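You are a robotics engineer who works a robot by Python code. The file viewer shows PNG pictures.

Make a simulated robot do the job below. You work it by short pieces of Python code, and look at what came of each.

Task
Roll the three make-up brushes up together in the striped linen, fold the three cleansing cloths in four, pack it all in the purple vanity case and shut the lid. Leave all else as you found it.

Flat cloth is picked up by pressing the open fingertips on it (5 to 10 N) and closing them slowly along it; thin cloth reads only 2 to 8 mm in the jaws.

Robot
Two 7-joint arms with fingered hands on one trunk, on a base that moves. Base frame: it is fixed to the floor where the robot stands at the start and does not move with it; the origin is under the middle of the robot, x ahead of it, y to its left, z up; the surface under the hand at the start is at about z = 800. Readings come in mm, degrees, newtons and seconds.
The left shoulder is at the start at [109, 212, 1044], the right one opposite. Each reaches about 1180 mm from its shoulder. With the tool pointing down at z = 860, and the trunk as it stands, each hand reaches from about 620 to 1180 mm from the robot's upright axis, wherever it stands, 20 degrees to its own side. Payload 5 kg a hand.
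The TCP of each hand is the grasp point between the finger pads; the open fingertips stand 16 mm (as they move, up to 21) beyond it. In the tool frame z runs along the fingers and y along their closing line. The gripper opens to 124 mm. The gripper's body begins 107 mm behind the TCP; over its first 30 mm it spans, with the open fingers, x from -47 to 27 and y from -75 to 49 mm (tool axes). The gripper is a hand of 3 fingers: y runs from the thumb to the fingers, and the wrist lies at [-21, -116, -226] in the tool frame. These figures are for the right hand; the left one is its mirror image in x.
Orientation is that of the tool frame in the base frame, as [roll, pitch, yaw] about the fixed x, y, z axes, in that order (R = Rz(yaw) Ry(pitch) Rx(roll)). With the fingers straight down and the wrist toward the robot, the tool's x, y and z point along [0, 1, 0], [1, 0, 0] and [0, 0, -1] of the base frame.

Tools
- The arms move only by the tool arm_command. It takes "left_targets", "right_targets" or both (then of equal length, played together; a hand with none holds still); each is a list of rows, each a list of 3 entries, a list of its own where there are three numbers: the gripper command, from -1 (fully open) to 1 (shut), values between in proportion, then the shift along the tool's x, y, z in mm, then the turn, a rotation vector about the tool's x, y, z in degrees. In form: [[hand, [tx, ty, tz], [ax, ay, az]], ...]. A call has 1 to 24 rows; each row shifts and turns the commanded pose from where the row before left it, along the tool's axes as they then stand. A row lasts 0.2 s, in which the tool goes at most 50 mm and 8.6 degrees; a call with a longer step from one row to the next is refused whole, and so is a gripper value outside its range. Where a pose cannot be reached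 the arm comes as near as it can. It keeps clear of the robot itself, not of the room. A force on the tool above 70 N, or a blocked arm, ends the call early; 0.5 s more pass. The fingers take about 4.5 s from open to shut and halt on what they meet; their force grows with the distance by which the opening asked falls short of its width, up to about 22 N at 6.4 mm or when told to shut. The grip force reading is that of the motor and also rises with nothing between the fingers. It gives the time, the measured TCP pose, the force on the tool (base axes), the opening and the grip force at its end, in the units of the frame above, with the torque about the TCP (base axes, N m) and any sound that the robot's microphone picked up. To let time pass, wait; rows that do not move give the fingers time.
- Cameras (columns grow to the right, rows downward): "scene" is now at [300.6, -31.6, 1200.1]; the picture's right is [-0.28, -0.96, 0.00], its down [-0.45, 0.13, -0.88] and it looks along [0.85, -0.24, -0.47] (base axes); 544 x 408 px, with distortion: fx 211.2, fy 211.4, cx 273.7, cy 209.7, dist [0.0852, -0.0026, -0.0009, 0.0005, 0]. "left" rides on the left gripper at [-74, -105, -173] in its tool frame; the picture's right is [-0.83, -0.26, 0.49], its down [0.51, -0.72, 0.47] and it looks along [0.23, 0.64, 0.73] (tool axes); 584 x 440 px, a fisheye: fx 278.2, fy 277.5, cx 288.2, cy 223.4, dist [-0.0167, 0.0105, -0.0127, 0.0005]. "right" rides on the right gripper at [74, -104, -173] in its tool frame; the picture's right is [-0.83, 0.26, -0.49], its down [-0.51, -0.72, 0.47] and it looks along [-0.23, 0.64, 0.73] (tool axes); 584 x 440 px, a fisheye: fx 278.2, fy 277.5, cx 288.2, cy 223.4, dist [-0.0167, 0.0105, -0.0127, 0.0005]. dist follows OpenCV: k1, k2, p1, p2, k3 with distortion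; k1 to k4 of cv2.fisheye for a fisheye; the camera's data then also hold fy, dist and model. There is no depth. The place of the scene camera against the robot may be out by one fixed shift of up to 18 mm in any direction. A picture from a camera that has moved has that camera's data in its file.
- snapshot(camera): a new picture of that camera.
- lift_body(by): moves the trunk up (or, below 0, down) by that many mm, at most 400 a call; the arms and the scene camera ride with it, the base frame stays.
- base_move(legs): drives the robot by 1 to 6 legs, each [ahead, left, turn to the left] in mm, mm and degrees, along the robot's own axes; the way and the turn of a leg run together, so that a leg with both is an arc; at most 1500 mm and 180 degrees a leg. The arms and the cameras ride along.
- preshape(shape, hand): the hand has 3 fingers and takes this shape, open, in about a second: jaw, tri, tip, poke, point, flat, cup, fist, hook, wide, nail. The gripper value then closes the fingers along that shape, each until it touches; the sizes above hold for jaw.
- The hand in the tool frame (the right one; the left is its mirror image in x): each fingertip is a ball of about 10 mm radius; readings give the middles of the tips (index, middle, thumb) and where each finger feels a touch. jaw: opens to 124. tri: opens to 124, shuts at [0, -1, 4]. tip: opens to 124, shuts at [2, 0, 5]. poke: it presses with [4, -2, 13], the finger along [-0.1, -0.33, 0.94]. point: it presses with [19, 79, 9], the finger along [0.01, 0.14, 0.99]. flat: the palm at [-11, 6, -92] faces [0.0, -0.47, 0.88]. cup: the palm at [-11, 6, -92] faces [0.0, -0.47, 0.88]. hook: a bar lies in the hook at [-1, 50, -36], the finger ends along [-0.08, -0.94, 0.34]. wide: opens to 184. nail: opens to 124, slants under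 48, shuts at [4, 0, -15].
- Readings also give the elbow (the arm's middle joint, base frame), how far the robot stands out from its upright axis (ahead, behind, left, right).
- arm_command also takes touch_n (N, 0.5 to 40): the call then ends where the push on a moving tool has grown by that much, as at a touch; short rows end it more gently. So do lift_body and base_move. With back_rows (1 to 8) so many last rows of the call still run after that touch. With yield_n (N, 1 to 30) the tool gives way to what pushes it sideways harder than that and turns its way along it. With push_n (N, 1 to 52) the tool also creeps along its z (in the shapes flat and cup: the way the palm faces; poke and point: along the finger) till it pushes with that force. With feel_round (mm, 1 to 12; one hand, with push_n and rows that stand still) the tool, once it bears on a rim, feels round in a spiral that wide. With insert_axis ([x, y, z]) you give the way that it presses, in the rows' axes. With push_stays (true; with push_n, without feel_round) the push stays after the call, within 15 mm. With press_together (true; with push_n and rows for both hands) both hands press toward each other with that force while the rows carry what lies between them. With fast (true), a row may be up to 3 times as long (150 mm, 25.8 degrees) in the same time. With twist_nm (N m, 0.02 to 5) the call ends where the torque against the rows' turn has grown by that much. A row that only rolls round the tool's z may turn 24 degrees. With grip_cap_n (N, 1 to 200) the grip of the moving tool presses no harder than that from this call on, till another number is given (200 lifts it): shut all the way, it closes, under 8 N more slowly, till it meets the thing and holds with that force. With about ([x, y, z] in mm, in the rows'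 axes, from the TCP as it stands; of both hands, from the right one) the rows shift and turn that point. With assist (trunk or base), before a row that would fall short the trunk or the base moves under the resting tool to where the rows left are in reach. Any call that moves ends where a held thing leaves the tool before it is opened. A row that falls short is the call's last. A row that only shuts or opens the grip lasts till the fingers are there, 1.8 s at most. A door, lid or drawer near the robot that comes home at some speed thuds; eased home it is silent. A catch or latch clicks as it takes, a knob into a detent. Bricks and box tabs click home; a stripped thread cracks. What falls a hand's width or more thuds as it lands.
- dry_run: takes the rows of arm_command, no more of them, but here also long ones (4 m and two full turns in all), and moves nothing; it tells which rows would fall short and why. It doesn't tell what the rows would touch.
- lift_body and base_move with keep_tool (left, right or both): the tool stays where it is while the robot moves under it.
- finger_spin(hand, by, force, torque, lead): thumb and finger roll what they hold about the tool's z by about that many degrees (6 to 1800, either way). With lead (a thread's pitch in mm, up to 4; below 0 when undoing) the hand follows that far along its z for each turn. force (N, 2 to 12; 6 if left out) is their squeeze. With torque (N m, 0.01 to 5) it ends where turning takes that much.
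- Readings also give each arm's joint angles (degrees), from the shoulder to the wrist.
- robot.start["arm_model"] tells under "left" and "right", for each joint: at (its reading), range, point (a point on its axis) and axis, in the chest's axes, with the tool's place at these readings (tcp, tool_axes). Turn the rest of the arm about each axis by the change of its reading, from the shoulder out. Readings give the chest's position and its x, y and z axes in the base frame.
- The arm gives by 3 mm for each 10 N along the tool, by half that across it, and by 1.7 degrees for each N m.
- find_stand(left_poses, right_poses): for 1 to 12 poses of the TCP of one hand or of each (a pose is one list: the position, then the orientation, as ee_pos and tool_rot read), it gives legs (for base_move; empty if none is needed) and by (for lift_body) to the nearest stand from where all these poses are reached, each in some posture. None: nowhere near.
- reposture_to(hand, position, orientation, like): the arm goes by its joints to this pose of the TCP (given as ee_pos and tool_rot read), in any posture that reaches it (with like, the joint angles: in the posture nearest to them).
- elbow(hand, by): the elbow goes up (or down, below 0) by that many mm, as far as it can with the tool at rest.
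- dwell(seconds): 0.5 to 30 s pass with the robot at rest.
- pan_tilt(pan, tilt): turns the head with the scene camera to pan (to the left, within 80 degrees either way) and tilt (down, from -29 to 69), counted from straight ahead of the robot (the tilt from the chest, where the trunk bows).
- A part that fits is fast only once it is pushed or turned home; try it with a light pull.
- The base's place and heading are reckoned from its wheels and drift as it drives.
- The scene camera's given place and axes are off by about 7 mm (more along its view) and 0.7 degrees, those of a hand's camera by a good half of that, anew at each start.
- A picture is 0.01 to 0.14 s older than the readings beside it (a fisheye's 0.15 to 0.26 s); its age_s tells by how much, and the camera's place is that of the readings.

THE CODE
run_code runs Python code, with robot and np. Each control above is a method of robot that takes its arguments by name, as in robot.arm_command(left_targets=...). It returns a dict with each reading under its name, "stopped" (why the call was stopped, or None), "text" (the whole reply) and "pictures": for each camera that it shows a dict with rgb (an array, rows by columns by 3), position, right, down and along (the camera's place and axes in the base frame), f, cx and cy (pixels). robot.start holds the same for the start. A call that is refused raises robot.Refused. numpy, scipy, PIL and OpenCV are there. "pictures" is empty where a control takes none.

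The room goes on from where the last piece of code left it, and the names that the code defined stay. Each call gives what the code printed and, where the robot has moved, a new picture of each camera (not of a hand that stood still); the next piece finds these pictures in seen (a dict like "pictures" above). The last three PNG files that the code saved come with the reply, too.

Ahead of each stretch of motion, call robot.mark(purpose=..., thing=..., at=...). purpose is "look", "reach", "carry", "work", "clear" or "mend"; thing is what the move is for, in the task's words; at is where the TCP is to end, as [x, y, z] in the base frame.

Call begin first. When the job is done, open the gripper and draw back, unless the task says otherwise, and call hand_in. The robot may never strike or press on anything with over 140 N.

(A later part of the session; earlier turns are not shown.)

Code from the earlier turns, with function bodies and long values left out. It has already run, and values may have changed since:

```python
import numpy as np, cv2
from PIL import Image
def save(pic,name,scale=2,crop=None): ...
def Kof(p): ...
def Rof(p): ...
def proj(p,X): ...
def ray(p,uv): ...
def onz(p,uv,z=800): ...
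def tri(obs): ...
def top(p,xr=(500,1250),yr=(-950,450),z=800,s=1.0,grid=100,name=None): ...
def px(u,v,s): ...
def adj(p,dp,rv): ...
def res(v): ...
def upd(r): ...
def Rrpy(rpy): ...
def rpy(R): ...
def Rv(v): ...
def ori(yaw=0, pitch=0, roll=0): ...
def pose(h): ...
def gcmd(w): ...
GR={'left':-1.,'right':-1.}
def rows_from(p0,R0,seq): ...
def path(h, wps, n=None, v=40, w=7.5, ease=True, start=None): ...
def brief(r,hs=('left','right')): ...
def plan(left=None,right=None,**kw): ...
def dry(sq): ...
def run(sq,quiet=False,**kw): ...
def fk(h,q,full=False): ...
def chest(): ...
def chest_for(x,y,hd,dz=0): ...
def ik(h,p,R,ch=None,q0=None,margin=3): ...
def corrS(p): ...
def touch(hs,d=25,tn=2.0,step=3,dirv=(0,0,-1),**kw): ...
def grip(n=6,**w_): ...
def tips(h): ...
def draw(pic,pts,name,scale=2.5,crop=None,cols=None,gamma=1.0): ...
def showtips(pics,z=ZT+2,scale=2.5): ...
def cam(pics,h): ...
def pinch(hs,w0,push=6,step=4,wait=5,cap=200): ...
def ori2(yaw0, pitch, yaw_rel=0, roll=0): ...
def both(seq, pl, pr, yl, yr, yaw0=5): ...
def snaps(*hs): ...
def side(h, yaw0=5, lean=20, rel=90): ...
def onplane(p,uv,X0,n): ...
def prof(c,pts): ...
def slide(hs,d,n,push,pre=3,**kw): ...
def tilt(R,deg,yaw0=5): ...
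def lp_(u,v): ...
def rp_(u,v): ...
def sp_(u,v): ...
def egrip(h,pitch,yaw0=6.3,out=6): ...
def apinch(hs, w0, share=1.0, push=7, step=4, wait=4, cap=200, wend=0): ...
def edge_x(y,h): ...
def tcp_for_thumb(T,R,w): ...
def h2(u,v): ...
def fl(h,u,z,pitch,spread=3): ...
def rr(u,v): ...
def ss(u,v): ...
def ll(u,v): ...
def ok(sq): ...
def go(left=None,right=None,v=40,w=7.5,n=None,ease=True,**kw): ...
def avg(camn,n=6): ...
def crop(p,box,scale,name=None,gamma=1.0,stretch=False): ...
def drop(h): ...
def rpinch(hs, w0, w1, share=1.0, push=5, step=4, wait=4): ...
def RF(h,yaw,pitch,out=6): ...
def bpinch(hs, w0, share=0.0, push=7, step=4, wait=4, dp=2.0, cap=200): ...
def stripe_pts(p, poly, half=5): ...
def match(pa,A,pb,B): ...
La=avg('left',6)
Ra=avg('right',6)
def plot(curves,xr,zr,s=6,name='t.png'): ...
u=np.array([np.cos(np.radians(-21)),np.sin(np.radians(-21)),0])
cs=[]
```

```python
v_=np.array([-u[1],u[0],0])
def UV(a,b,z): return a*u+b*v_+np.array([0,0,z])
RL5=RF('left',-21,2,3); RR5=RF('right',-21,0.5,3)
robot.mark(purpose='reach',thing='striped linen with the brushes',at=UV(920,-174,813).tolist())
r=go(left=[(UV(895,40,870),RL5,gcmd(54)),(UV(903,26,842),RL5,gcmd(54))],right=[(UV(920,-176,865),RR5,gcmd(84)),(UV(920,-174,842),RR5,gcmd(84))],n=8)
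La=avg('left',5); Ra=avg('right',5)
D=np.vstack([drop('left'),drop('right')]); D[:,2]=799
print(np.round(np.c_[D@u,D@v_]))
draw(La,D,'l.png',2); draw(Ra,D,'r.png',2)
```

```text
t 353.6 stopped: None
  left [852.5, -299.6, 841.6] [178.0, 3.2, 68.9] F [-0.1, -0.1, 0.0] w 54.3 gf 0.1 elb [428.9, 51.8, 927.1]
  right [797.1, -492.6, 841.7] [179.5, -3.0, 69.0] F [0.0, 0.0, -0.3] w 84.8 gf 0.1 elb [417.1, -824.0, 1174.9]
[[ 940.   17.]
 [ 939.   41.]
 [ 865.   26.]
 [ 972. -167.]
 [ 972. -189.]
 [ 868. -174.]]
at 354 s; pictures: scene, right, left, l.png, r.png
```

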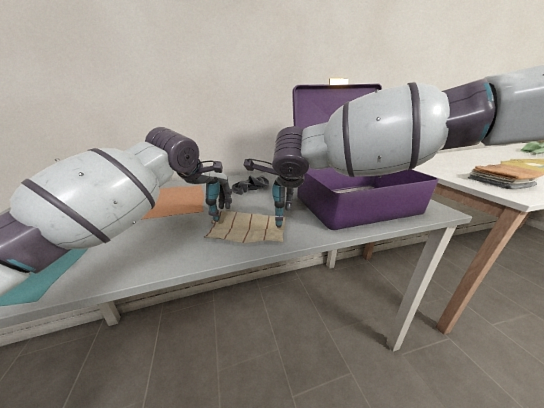

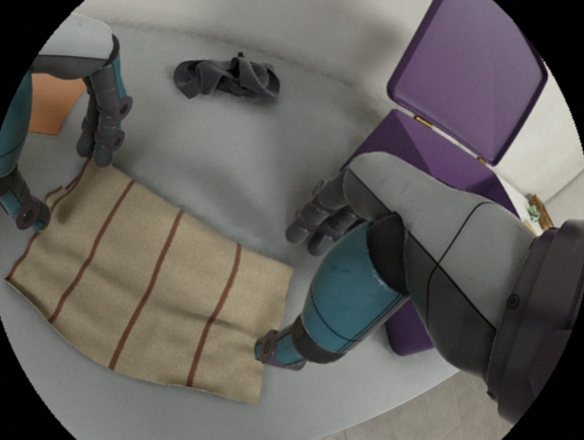

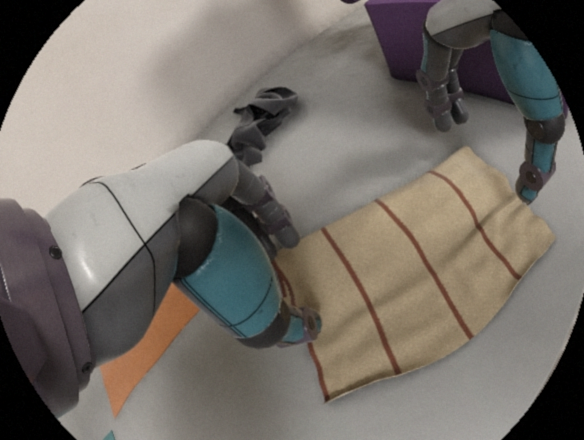

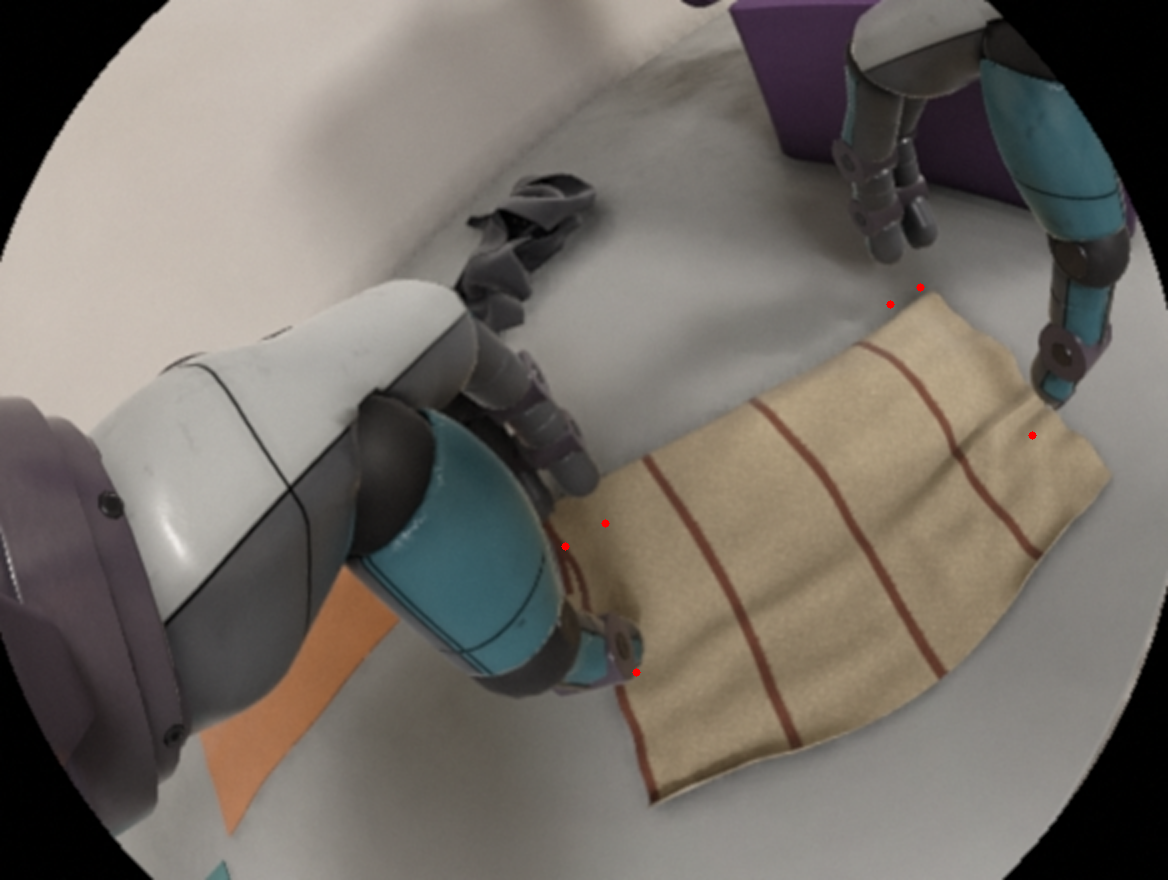

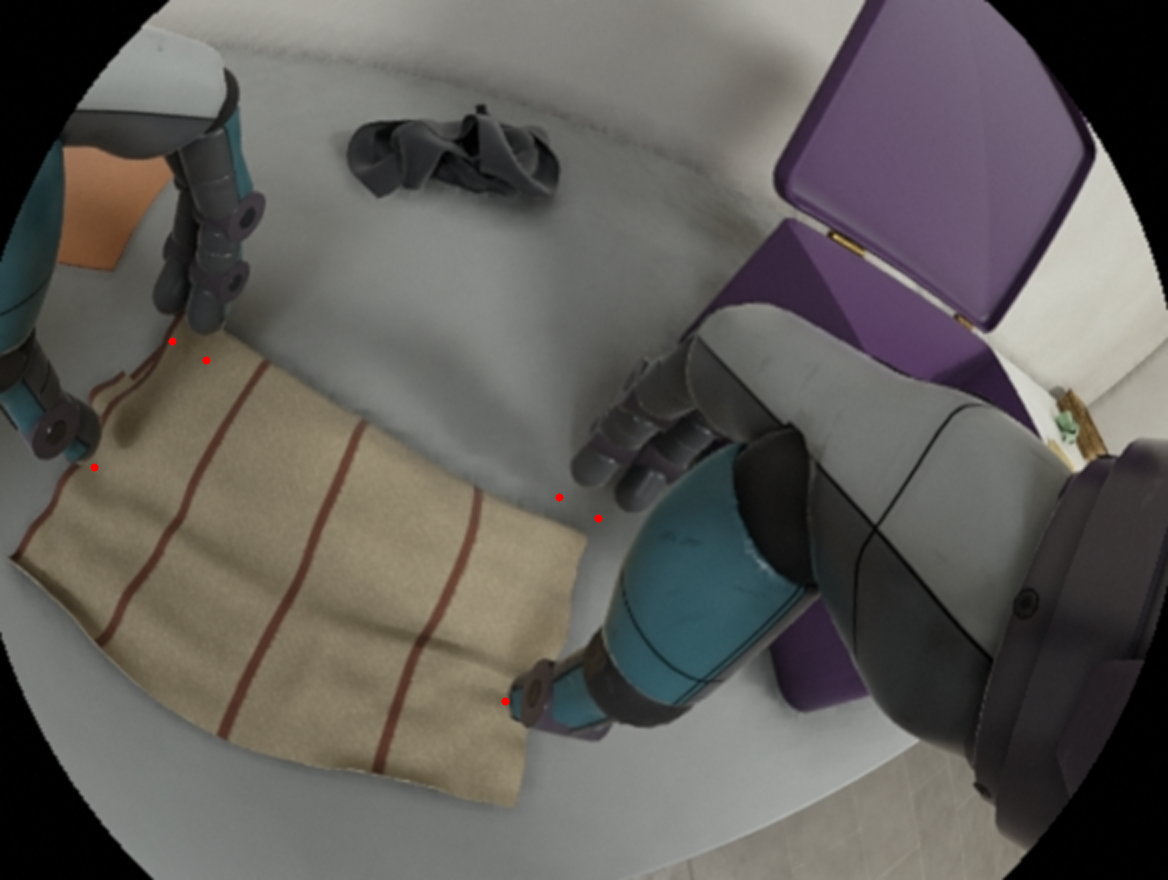

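```python
r=go(left=[(UV(903,21,830),RL5),(UV(903,20,818),RL5)],right=[(UV(920,-171,830),RR5),(UV(920,-170,816),RR5)],v=10,touch_n=3)
def mpinch(spec,push=5,n=16,wait=3,cap=200):
    # spec: {hand:(w0,share,dp)}; closes both hands over the same rows
    sq={}
    for h,(w0,sh,dp) in spec.items():
        p_,R_=pose(h); ws=[w0]*wait+list(np.linspace(w0,4,n+1)[1:])+[0,0]; s=[]
        for x in ws:
            x_=max(x,8); f=(1/(x_+20)-1/(w0+20))/(1/28-1/(w0+20))
            s.append((p_+R_[:,1]*sh*(w0-max(x,4))/2,R_@Rv([-dp*f,0,0]),gcmd(x)))
        sq[h]=s
    r=run(sq,push_n=push,grip_cap_n=cap)
    for h in spec: print(r[h+'_fingertips'],r.get(h+'_touch'))
    return r
r=mpinch({'left':(54,0.8,2),'right':(84,0,2)},push=5,n=17)
La=avg('left',6); Ra=avg('right',6); Sa=avg('scene',4)
save(La,'l.png',2); save(Ra,'r.png',2); crop(Sa,(190,175,320,275),8,'s.png',stretch=True);
```

```text
t 355.4 stopped: stopped in row 3 (left hand): the force on the tool changed by as much as was asked; the commanded pose now lies on the row's line, as far along as the tool got
  left [850.0, -304.5, 823.1] [178.0, 2.8, 68.8] F [0.0, 0.0, 0.9] w 54.5 gf 0.1 elb [426.9, 49.9, 916.1]
  right [797.4, -487.9, 819.2] [179.5, -3.0, 69.0] F [-0.2, -0.3, -0.2] w 84.8 gf 0.1 elb [422.9, -820.1, 1163.0]
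t 360.4 stopped: None
  left [868.4, -312.0, 821.9] [175.9, 3.0, 68.7] F [-1.0, 1.0, 4.5] w 21.3 gf 5.1 elb [431.0, 37.9, 913.1]
  right [797.5, -488.3, 810.4] [177.4, -3.2, 68.8] F [-0.3, -2.2, 5.5] w 8.3 gf 22.1 elb [425.1, -819.0, 1160.0]
[[-8.0, 16.0, 3.8], [14.4, 20.8, 3.5], [-0.1, -17.1, 2.1]] [None, None, [-2.9, -11.4, 10.4]]
[[9.2, 13.4, 3.4], [-16.3, 9.7, 2.2], [-0.3, -3.9, -0.1]] [[3.2, 14.6, 15.1], None, None]
at 360 s; pictures: scene, right, left, l.png, r.png, s.png
```

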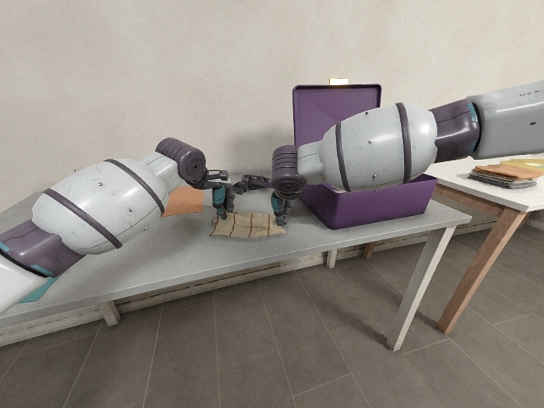

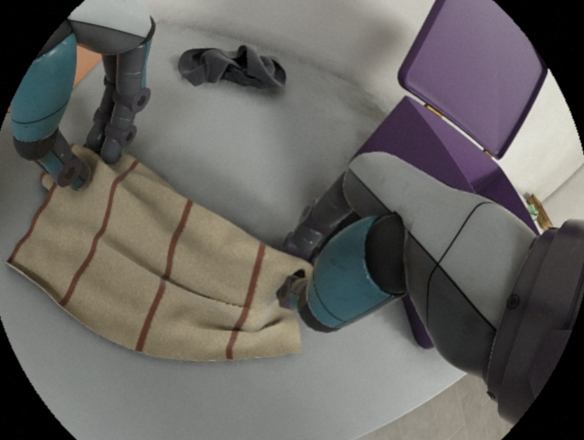

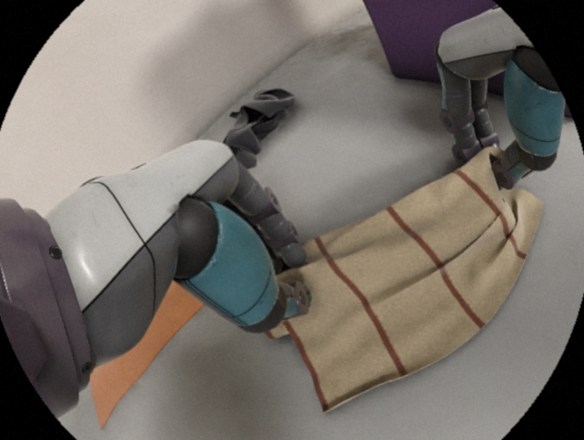

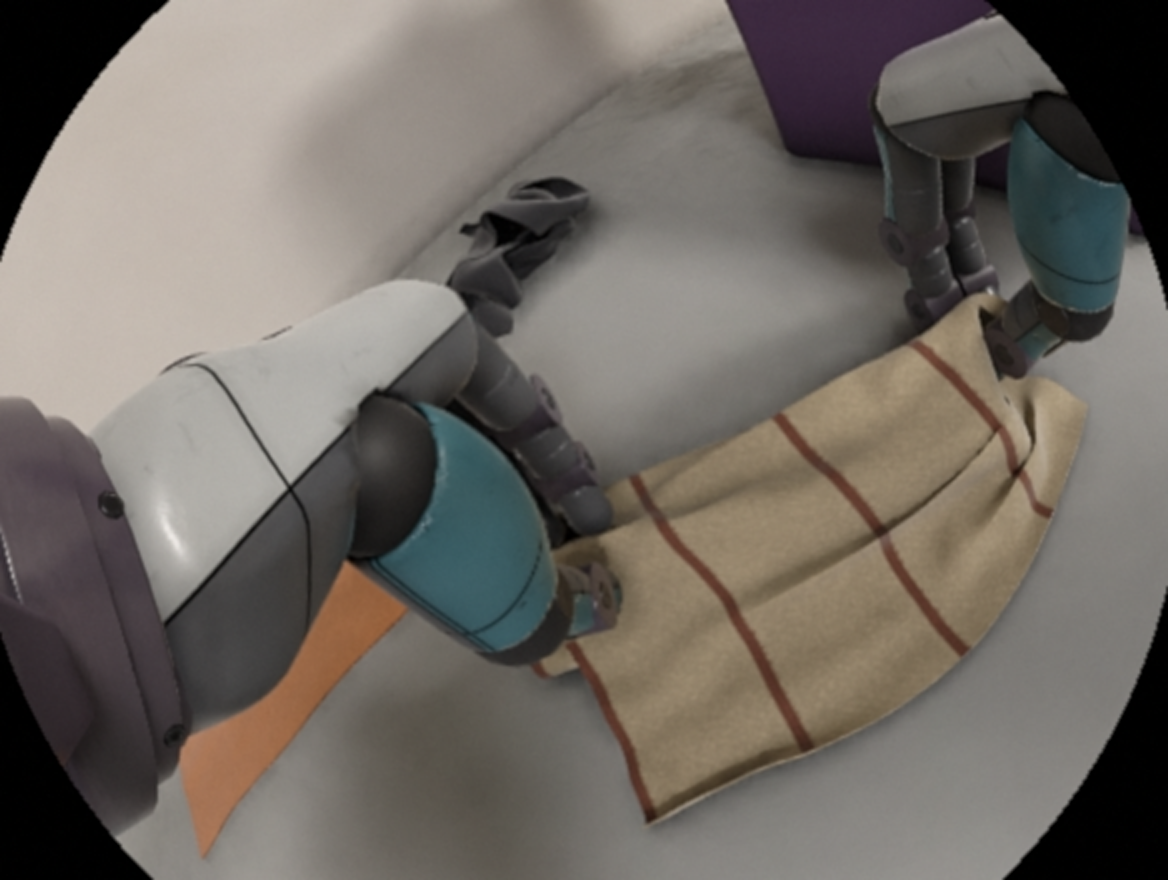

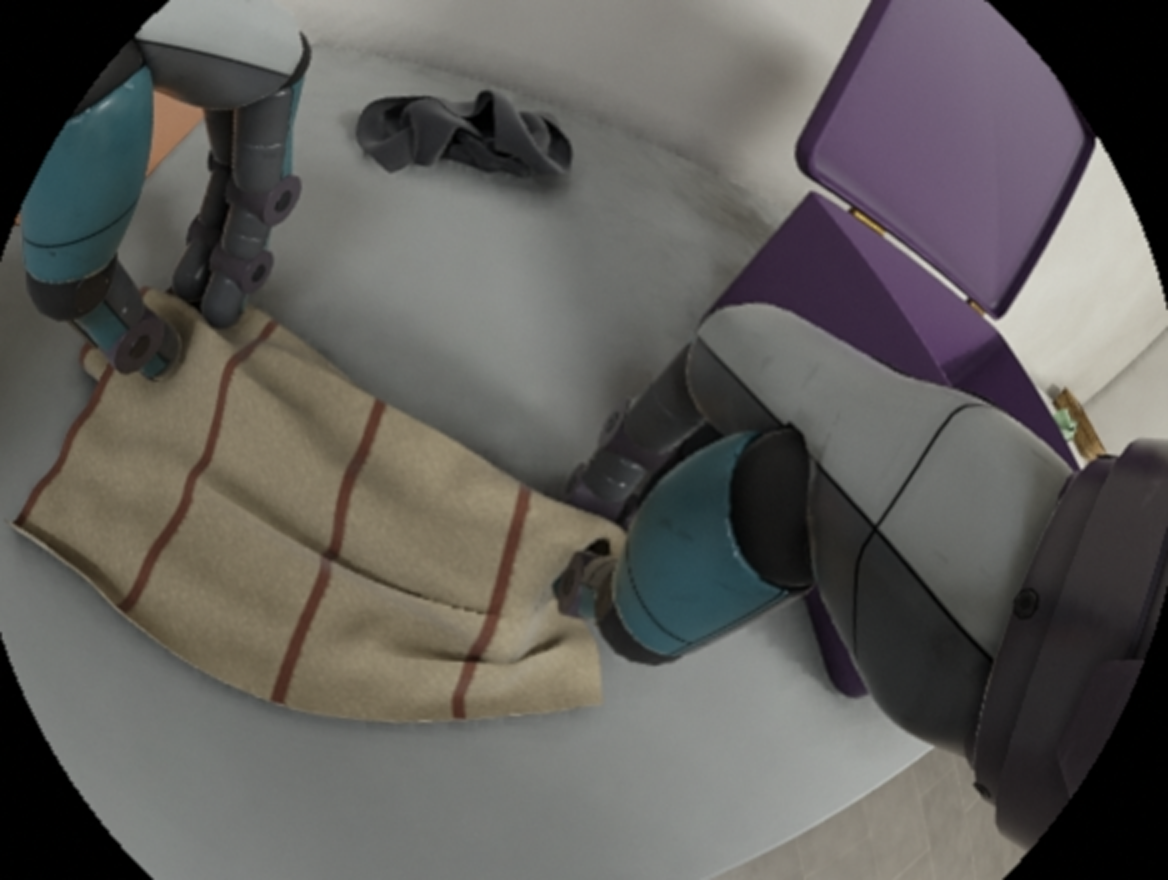

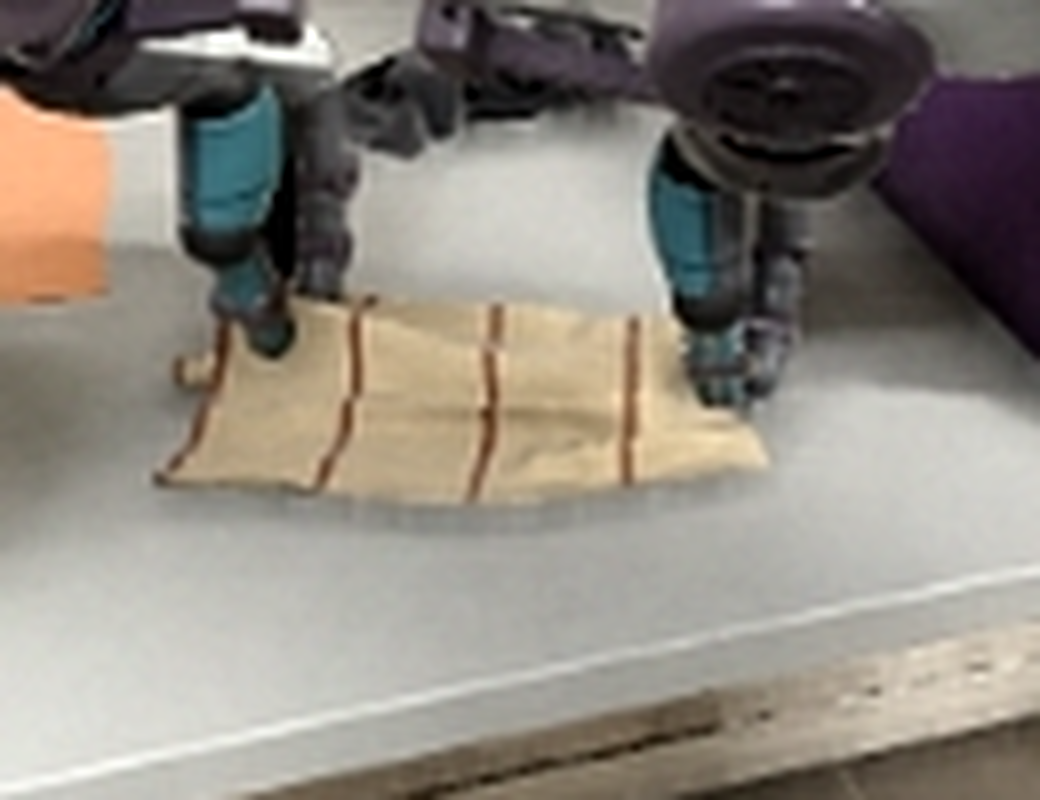

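```python
pl,Rl=pose('left')
print(pl@u,pl@v_)
robot.mark(purpose='mend',thing='striped linen with the brushes',at=UV(914,32,813).tolist())
RL6=RF('left',-21,1,2)
r=go(left=[(pl+[0,0,8],Rl,gcmd(45)),(UV(920,24,842),RL6,gcmd(86)),(UV(915,32,843),RL6,gcmd(86))],n=9,ease=False)
La=avg('left',5); Ra=avg('right',5)
D=drop('left'); D[:,2]=799
print(np.round(np.c_[D@u,D@v_]))
im=draw(La,D,'l.png',2); draw(Ra,D,'r.png',2)
```

```text
922.5320426283037 19.929634318011775
t 363.2 stopped: None
  left [866.6, -298.0, 839.7] [179.0, 2.1, 69.2] F [-0.3, 0.1, 0.0] w 85.0 gf 0.0 elb [436.1, 37.1, 930.0]
[[968.  24.]
 [969.  48.]
 [863.  32.]]
at 363 s; pictures: scene, left, l.png, r.png
```

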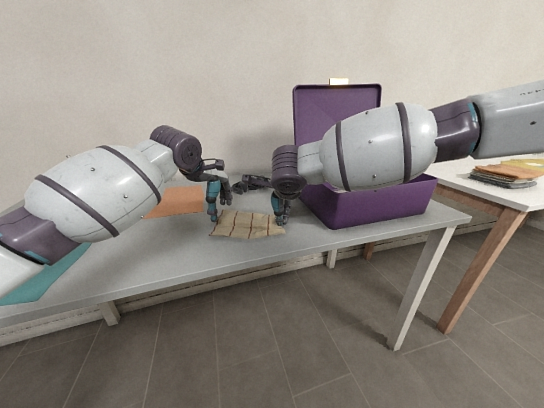

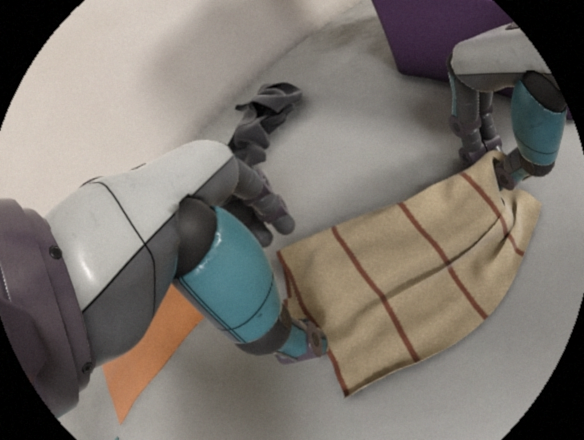

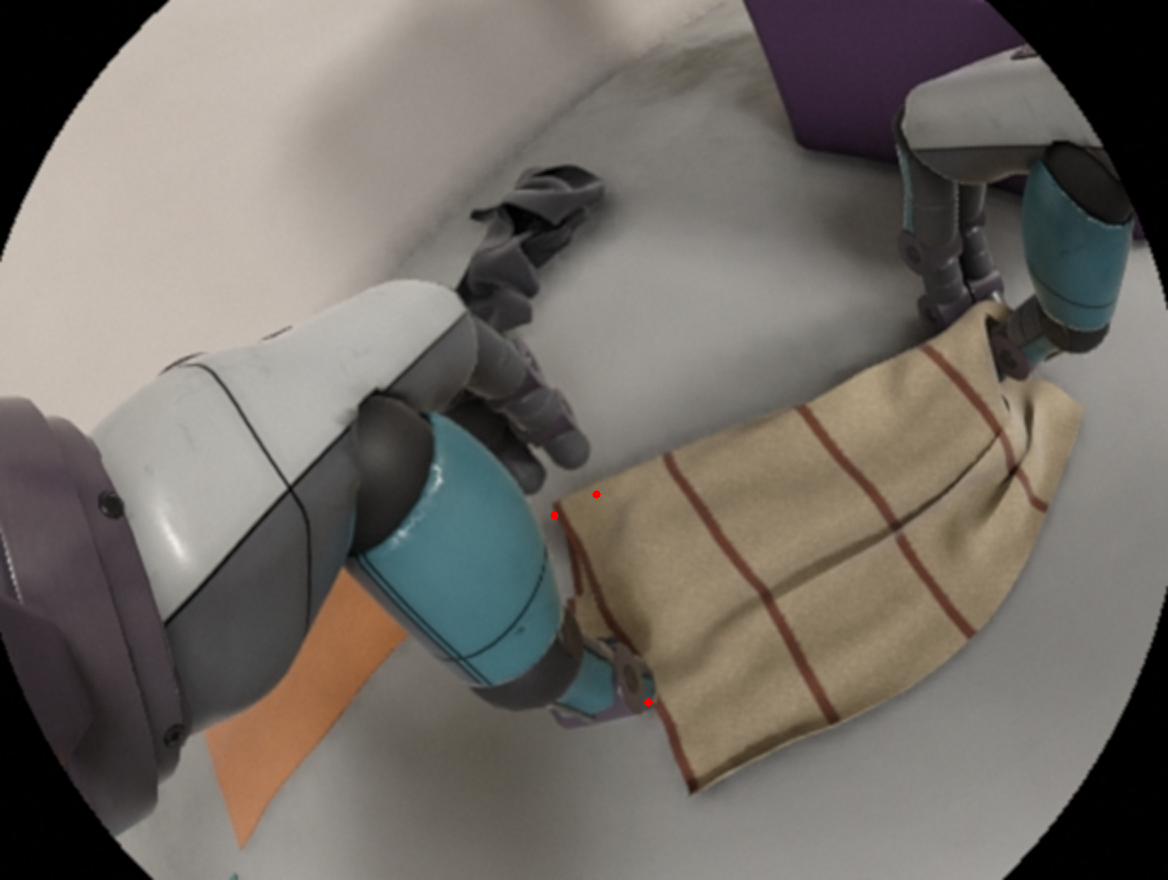

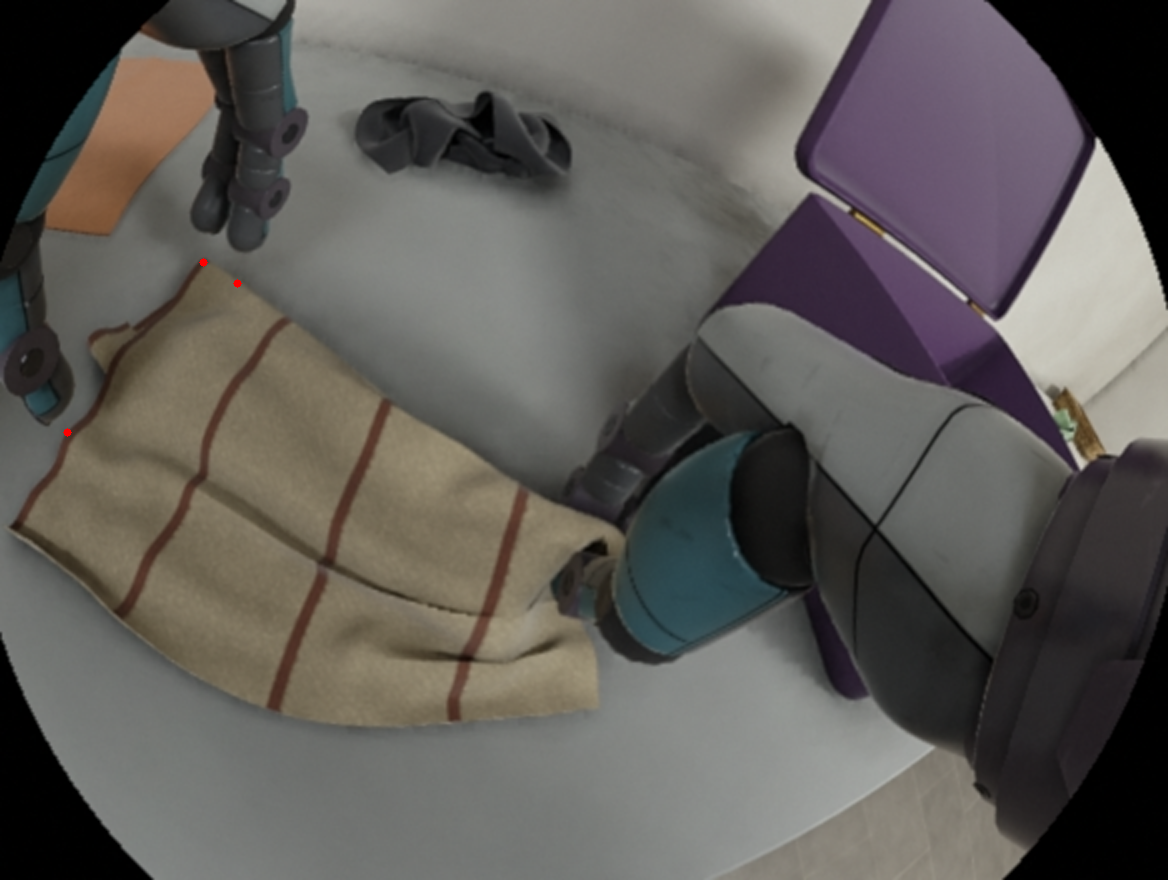

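```python
def topuv(p,ur,vr,z,s=3,grid=20,ang=-21):
    U=np.array([np.cos(np.radians(ang)),np.sin(np.radians(ang)),0]); V=np.array([-U[1],U[0],0])
    a=np.arange(ur[1],ur[0],-1/s); b=np.arange(vr[1],vr[0],-1/s); B,A=np.meshgrid(b,a)
    X=A.ravel()[:,None]*U+B.ravel()[:,None]*V+[0,0,z]
    uv=proj(p,X).astype(np.float32)
    im=np.ascontiguousarray(cv2.remap(p['rgb'],uv[:,0].reshape(A.shape),uv[:,1].reshape(A.shape),cv2.INTER_CUBIC)); ov=im.copy()
    for x in range(int(np.ceil(ur[0]/grid)*grid),ur[1],grid):
        r_=int(round((ur[1]-x)*s)); cv2.line(ov,(0,r_),(im.shape[1],r_),(255,255,0),1)
        for I in(im,ov): cv2.putText(I,str(x),(2,r_-2),0,0.45,(255,0,0),1)
    for y in range(int(np.ceil(vr[0]/grid)*grid),vr[1],grid):
        c=int(round((vr[1]-y)*s)); cv2.line(ov,(c,0),(c,im.shape[0]),(255,255,0),1)
        for I in(im,ov): cv2.putText(I,str(y),(c+2,12),0,0.45,(255,0,0),1)
    return cv2.addWeighted(im,0.7,ov,0.3,0)
Image.fromarray(np.hstack([topuv(La,(800,1010),(-90,80),806,4),topuv(Ra,(800,1010),(-90,80),806,4)])).save('t.png')
```

```text
at 363 s; pictures: t.png
```

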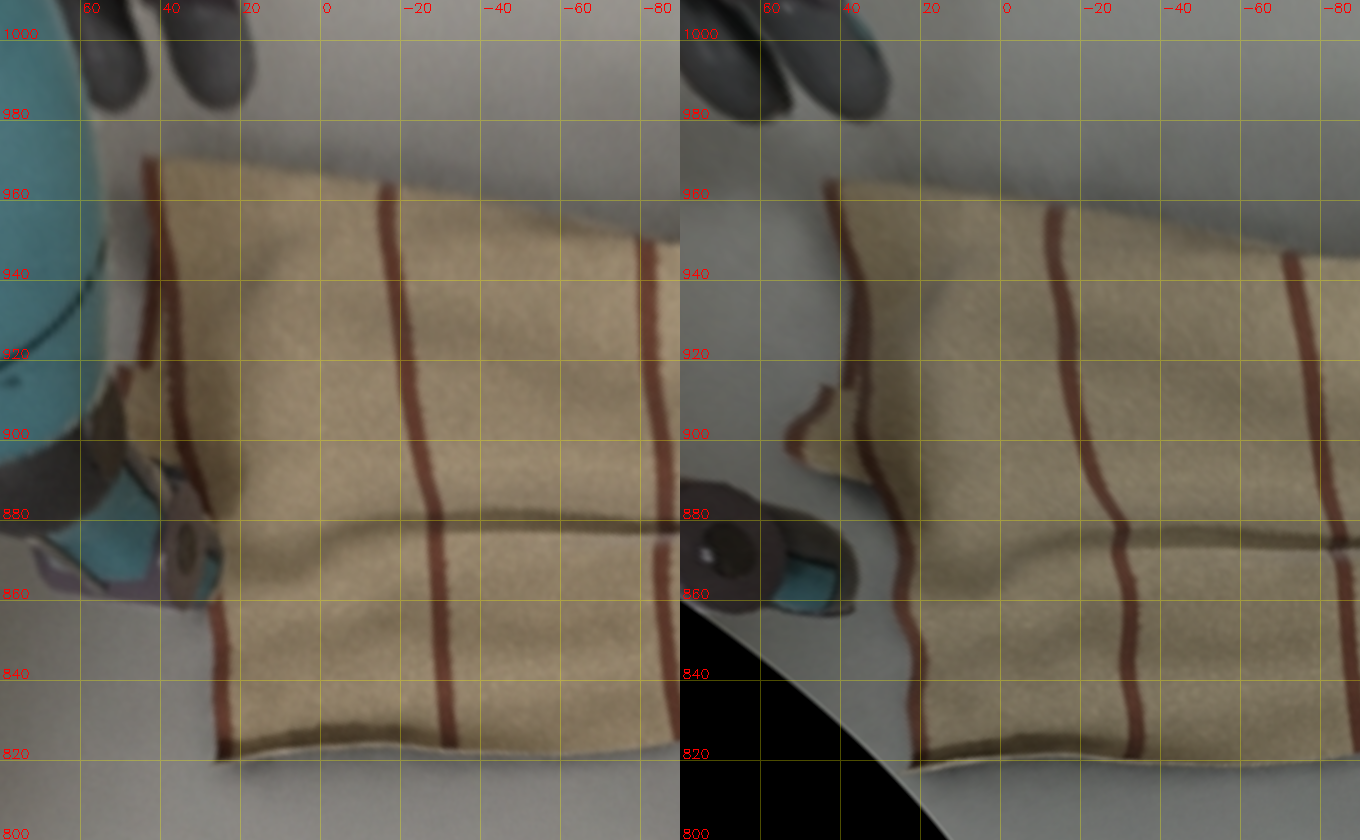

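```python
RL6=RF('left',-19,1,2)
r=go(left=[(UV(929,30,834),RL6,gcmd(88)),(UV(930,30,816),RL6,gcmd(88))],v=10,touch_n=3)
r=mpinch({'left':(88,0.1,2)},push=5,n=17)
La=avg('left',6); Ra=avg('right',6)
save(La,'l.png',2); save(Ra,'r.png',2)
```

```text
t 364.9 stopped: None
  left [879.2, -305.8, 815.7] [179.1, 1.8, 70.7] F [-0.2, -0.2, 0.1] w 87.0 gf 0.2 elb [439.9, 23.0, 921.0]
t 370.4 stopped: None
  left [882.7, -307.3, 809.2] [176.9, 2.1, 70.8] F [0.4, 1.8, 5.7] w 10.8 gf 21.9 elb [435.9, 25.9, 911.0]
[[-9.3, 13.9, 5.0], [16.3, 11.4, 1.2], [-0.7, -4.2, 0.4]] None
at 371 s; pictures: scene, left, l.png, r.png
```

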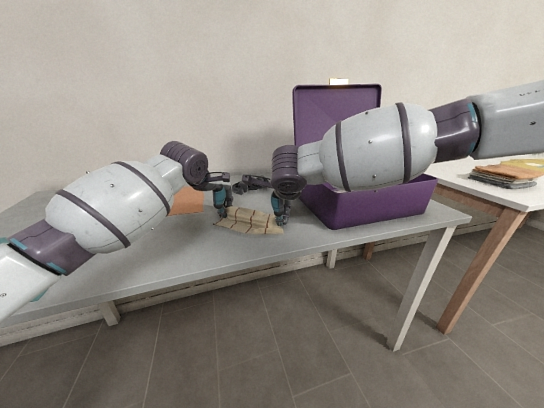

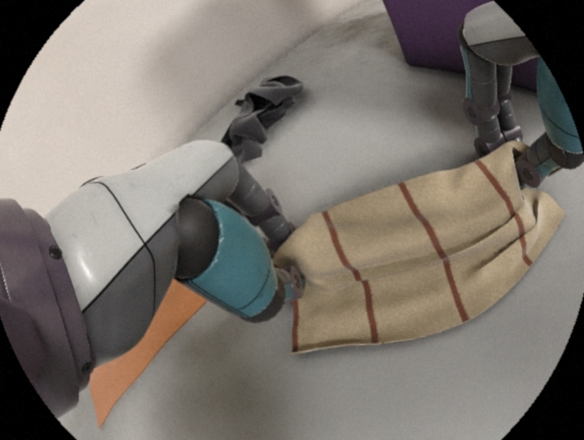

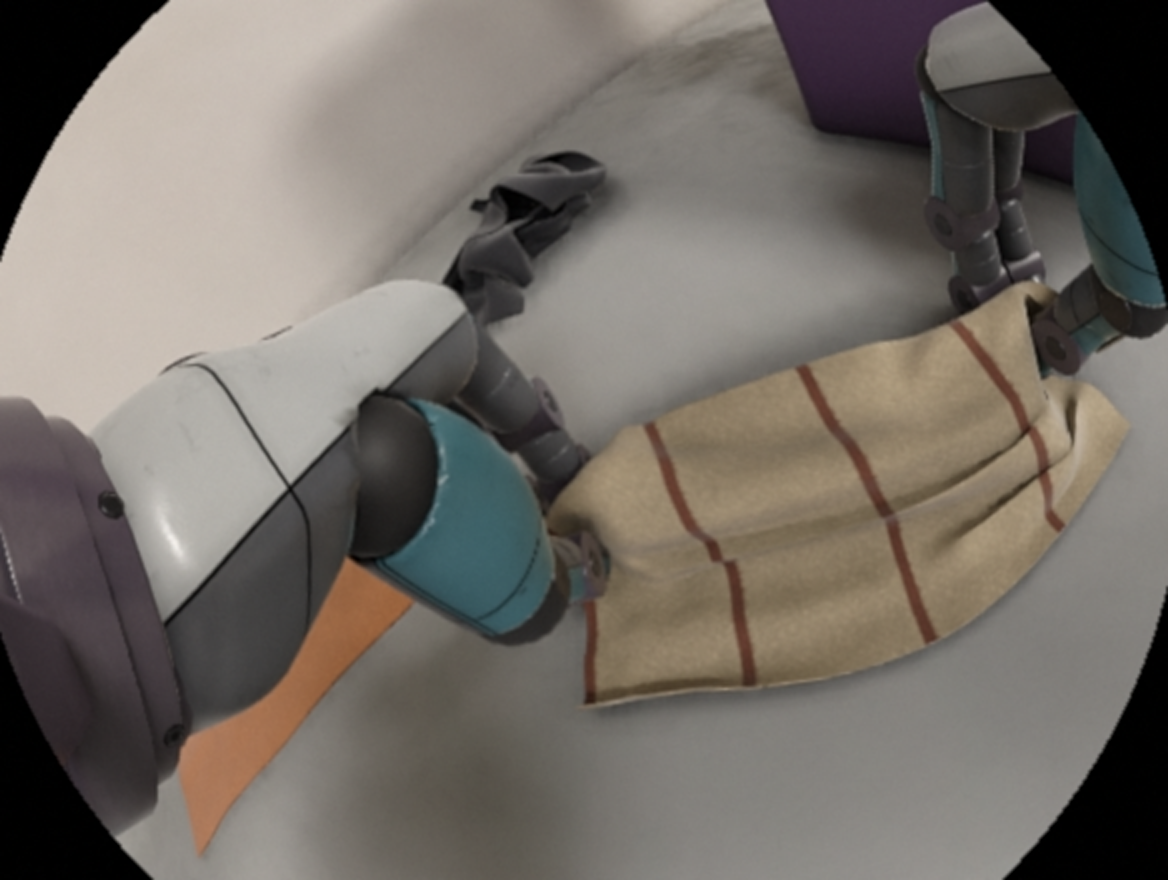

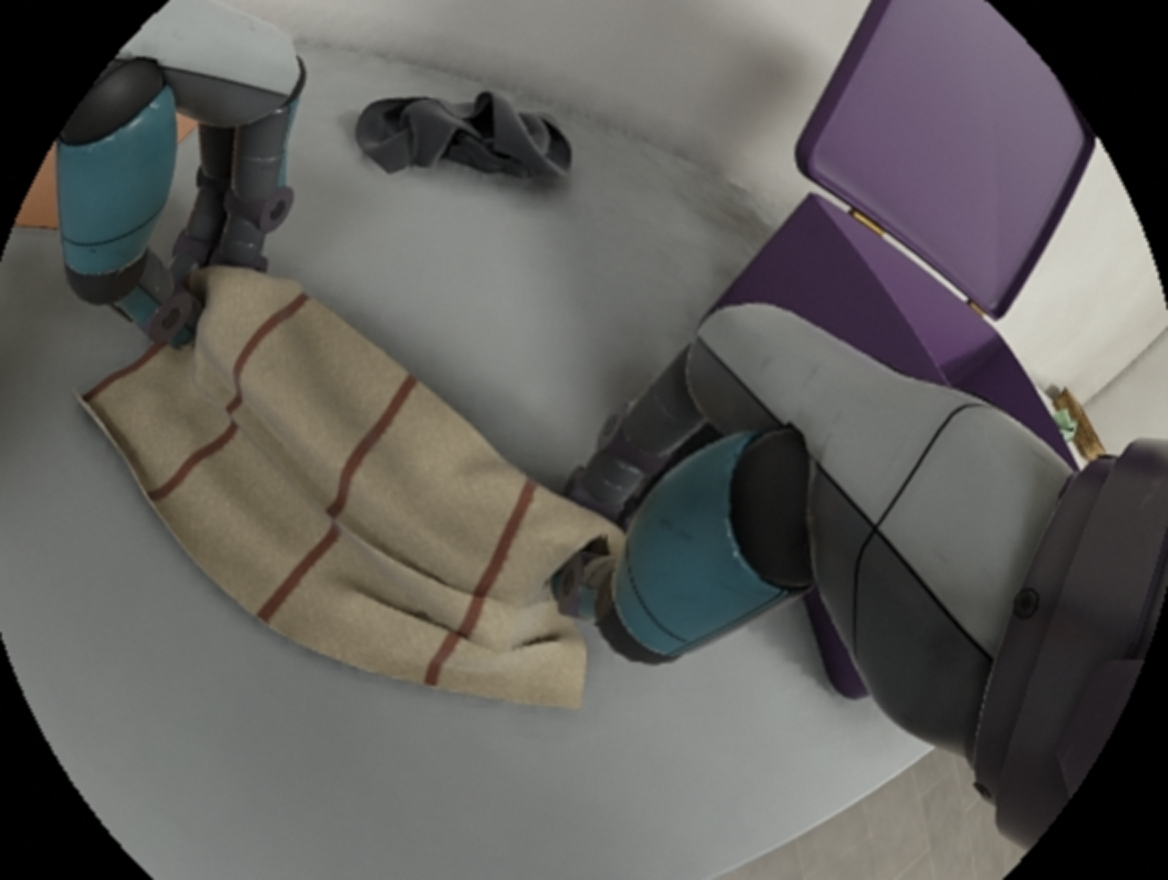

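```python
pl,Rl=pose('left'); pr,Rr=pose('right')
robot.mark(purpose='work',thing='striped linen with the brushes',at=[780,-500,830])
r=go(left=[(pl+[0,0,38]+v_*1.5,Rl,1)],right=[(pr+[0,0,37]-v_*1.5,Rr,1)],v=8)
print(r['left_fingertips'],r['right_fingertips'])
La=avg('left',6); Ra=avg('right',6); Sa=avg('scene',6)
save(La,'l.png',2); save(Ra,'r.png',2); crop(Sa,(190,170,320,270),8,'s.png',stretch=True);
```

```text
t 372.5 stopped: None
  left [883.2, -306.3, 843.4] [177.2, 2.0, 70.7] F [0.1, -0.1, -0.4] w 7.0 gf 22.1 elb [441.1, 24.0, 928.1]
  right [796.9, -489.0, 844.0] [177.6, -3.1, 68.8] F [0.4, 0.1, -0.8] w 6.2 gf 21.9 elb [417.9, -822.0, 1177.0]
[[-9.2, 14.7, 4.8], [15.1, 9.9, 2.6], [-1.8, -3.5, 0.9]] [[9.2, 13.4, 3.4], [-16.7, 8.5, 2.9], [-0.3, -3.9, -0.1]]
at 373 s; pictures: scene, right, left, l.png, r.png, s.png
```

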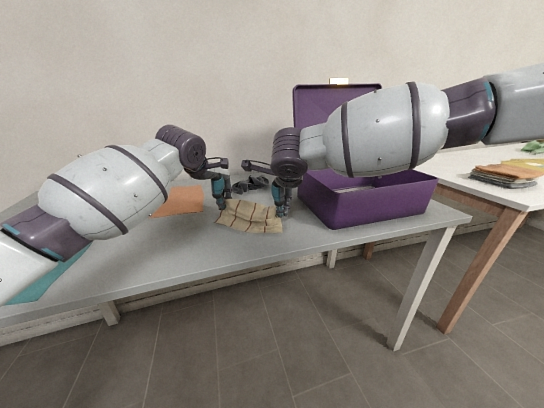

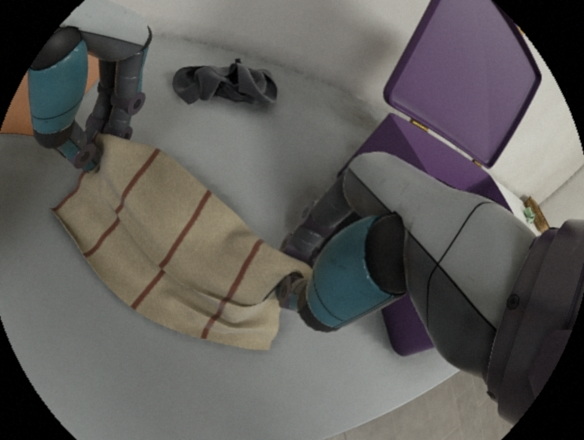

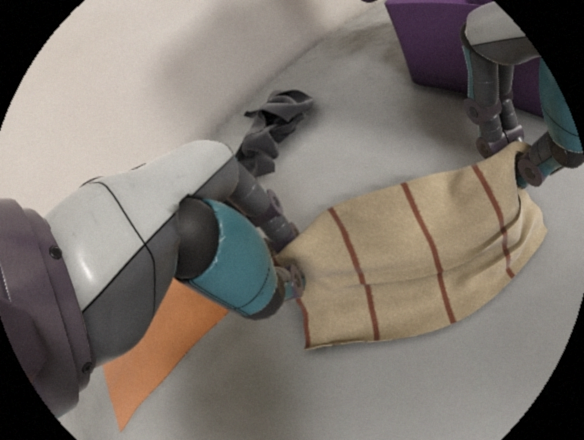

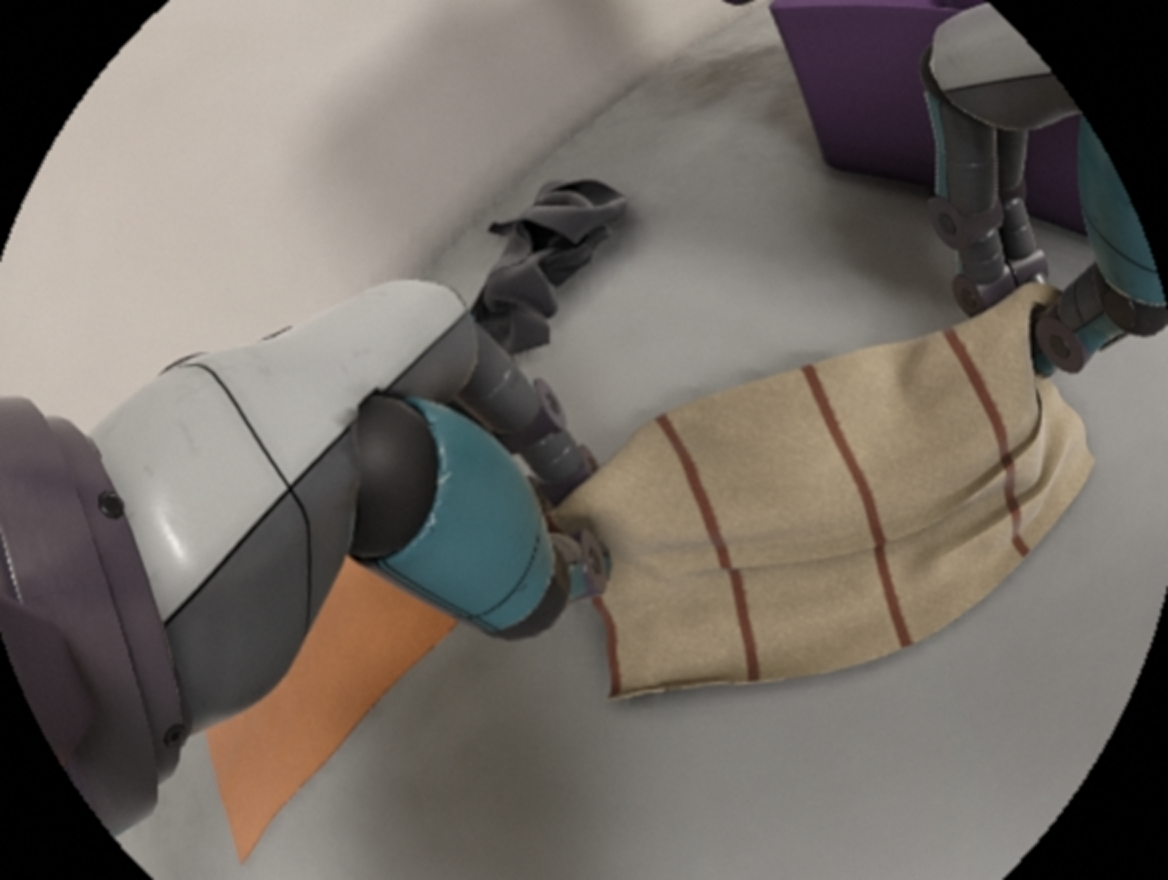

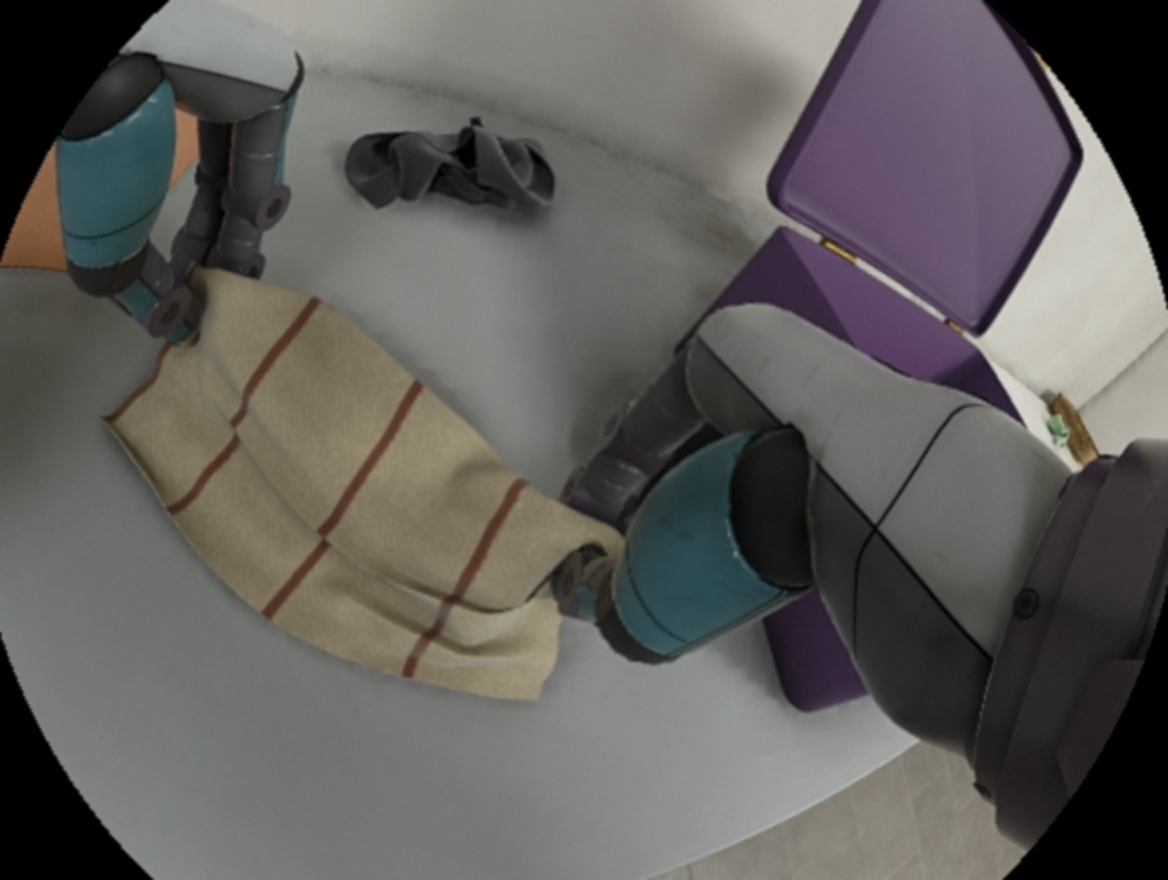

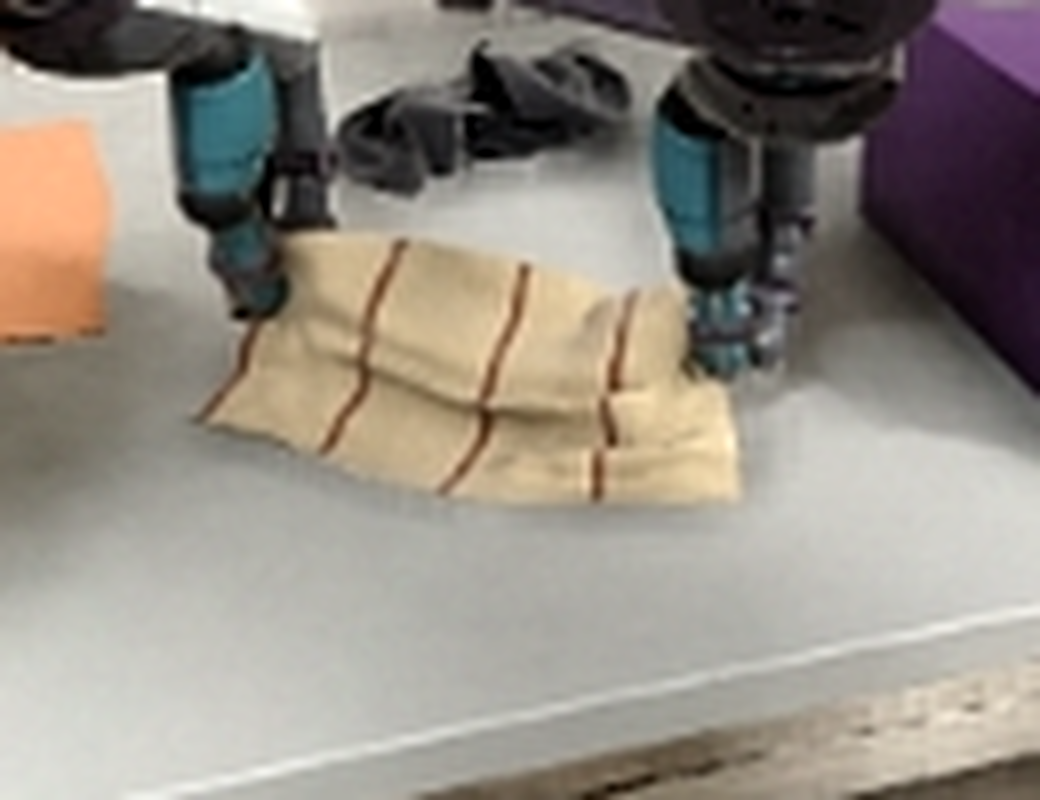

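```python
pl,Rl=pose('left'); pr,Rr=pose('right')
cen=(pl+pr)/2; half=np.linalg.norm((pl-pr)[:2])/2
def pair(c,yaw,pitch,half,dyl=2.0,out=(2,3)):
    d=np.array([-np.sin(np.radians(yaw)),np.cos(np.radians(yaw)),0])
    return (np.array(c)+d*half,RF('left',yaw+dyl,pitch,out[0]),1),(np.array(c)-d*half,RF('right',yaw,pitch,out[1]),1)
yaw0=np.degrees(np.arctan2(-(pl-pr)[0],(pl-pr)[1])); print(cen,half,yaw0)
w1=pair((848,-398,880),yaw0+6,2,half+0.5); w2=pair((868,-398,905),yaw0+16,2,half+1)
w1=((w1[0][0],RF('left',-14,2,3),1),(w1[1][0],RF('right',-15,2,4),1)); w2=((w2[0][0],RF('left',-5,2,4),1),(w2[1][0],RF('right',-5,2,5),1))
r=go(left=[w1[0],w2[0]],right=[w1[1],w2[1]],v=12)
print(r['left_fingertips'],r['right_fingertips'])
La=avg('left',6); Ra=avg('right',6); Sa=avg('scene',6)
save(La,'l.png',2); save(Ra,'r.png',2); crop(Sa,(190,160,320,260),8,'s.png',stretch=True);
```

```text
[ 840.  -397.6  843.7] 101.02843659089258 -25.284132513805474
t 375.4 stopped: None
  left [884.4, -296.8, 905.9] [178.0, 3.9, 84.9] F [-0.2, -0.4, -0.6] w 7.0 gf 21.8 elb [449.8, 18.0, 963.0]
  right [852.3, -498.8, 904.6] [178.0, -4.9, 85.3] F [-0.1, 0.1, -0.4] w 6.2 gf 21.8 elb [408.8, -832.8, 1180.0]
[[-9.2, 14.7, 4.8], [15.1, 9.9, 2.6], [-1.8, -3.5, 0.9]] [[9.2, 13.4, 3.4], [-16.7, 8.5, 2.9], [-0.3, -3.9, -0.1]]
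at 376 s; pictures: scene, right, left, l.png, r.png, s.png
```

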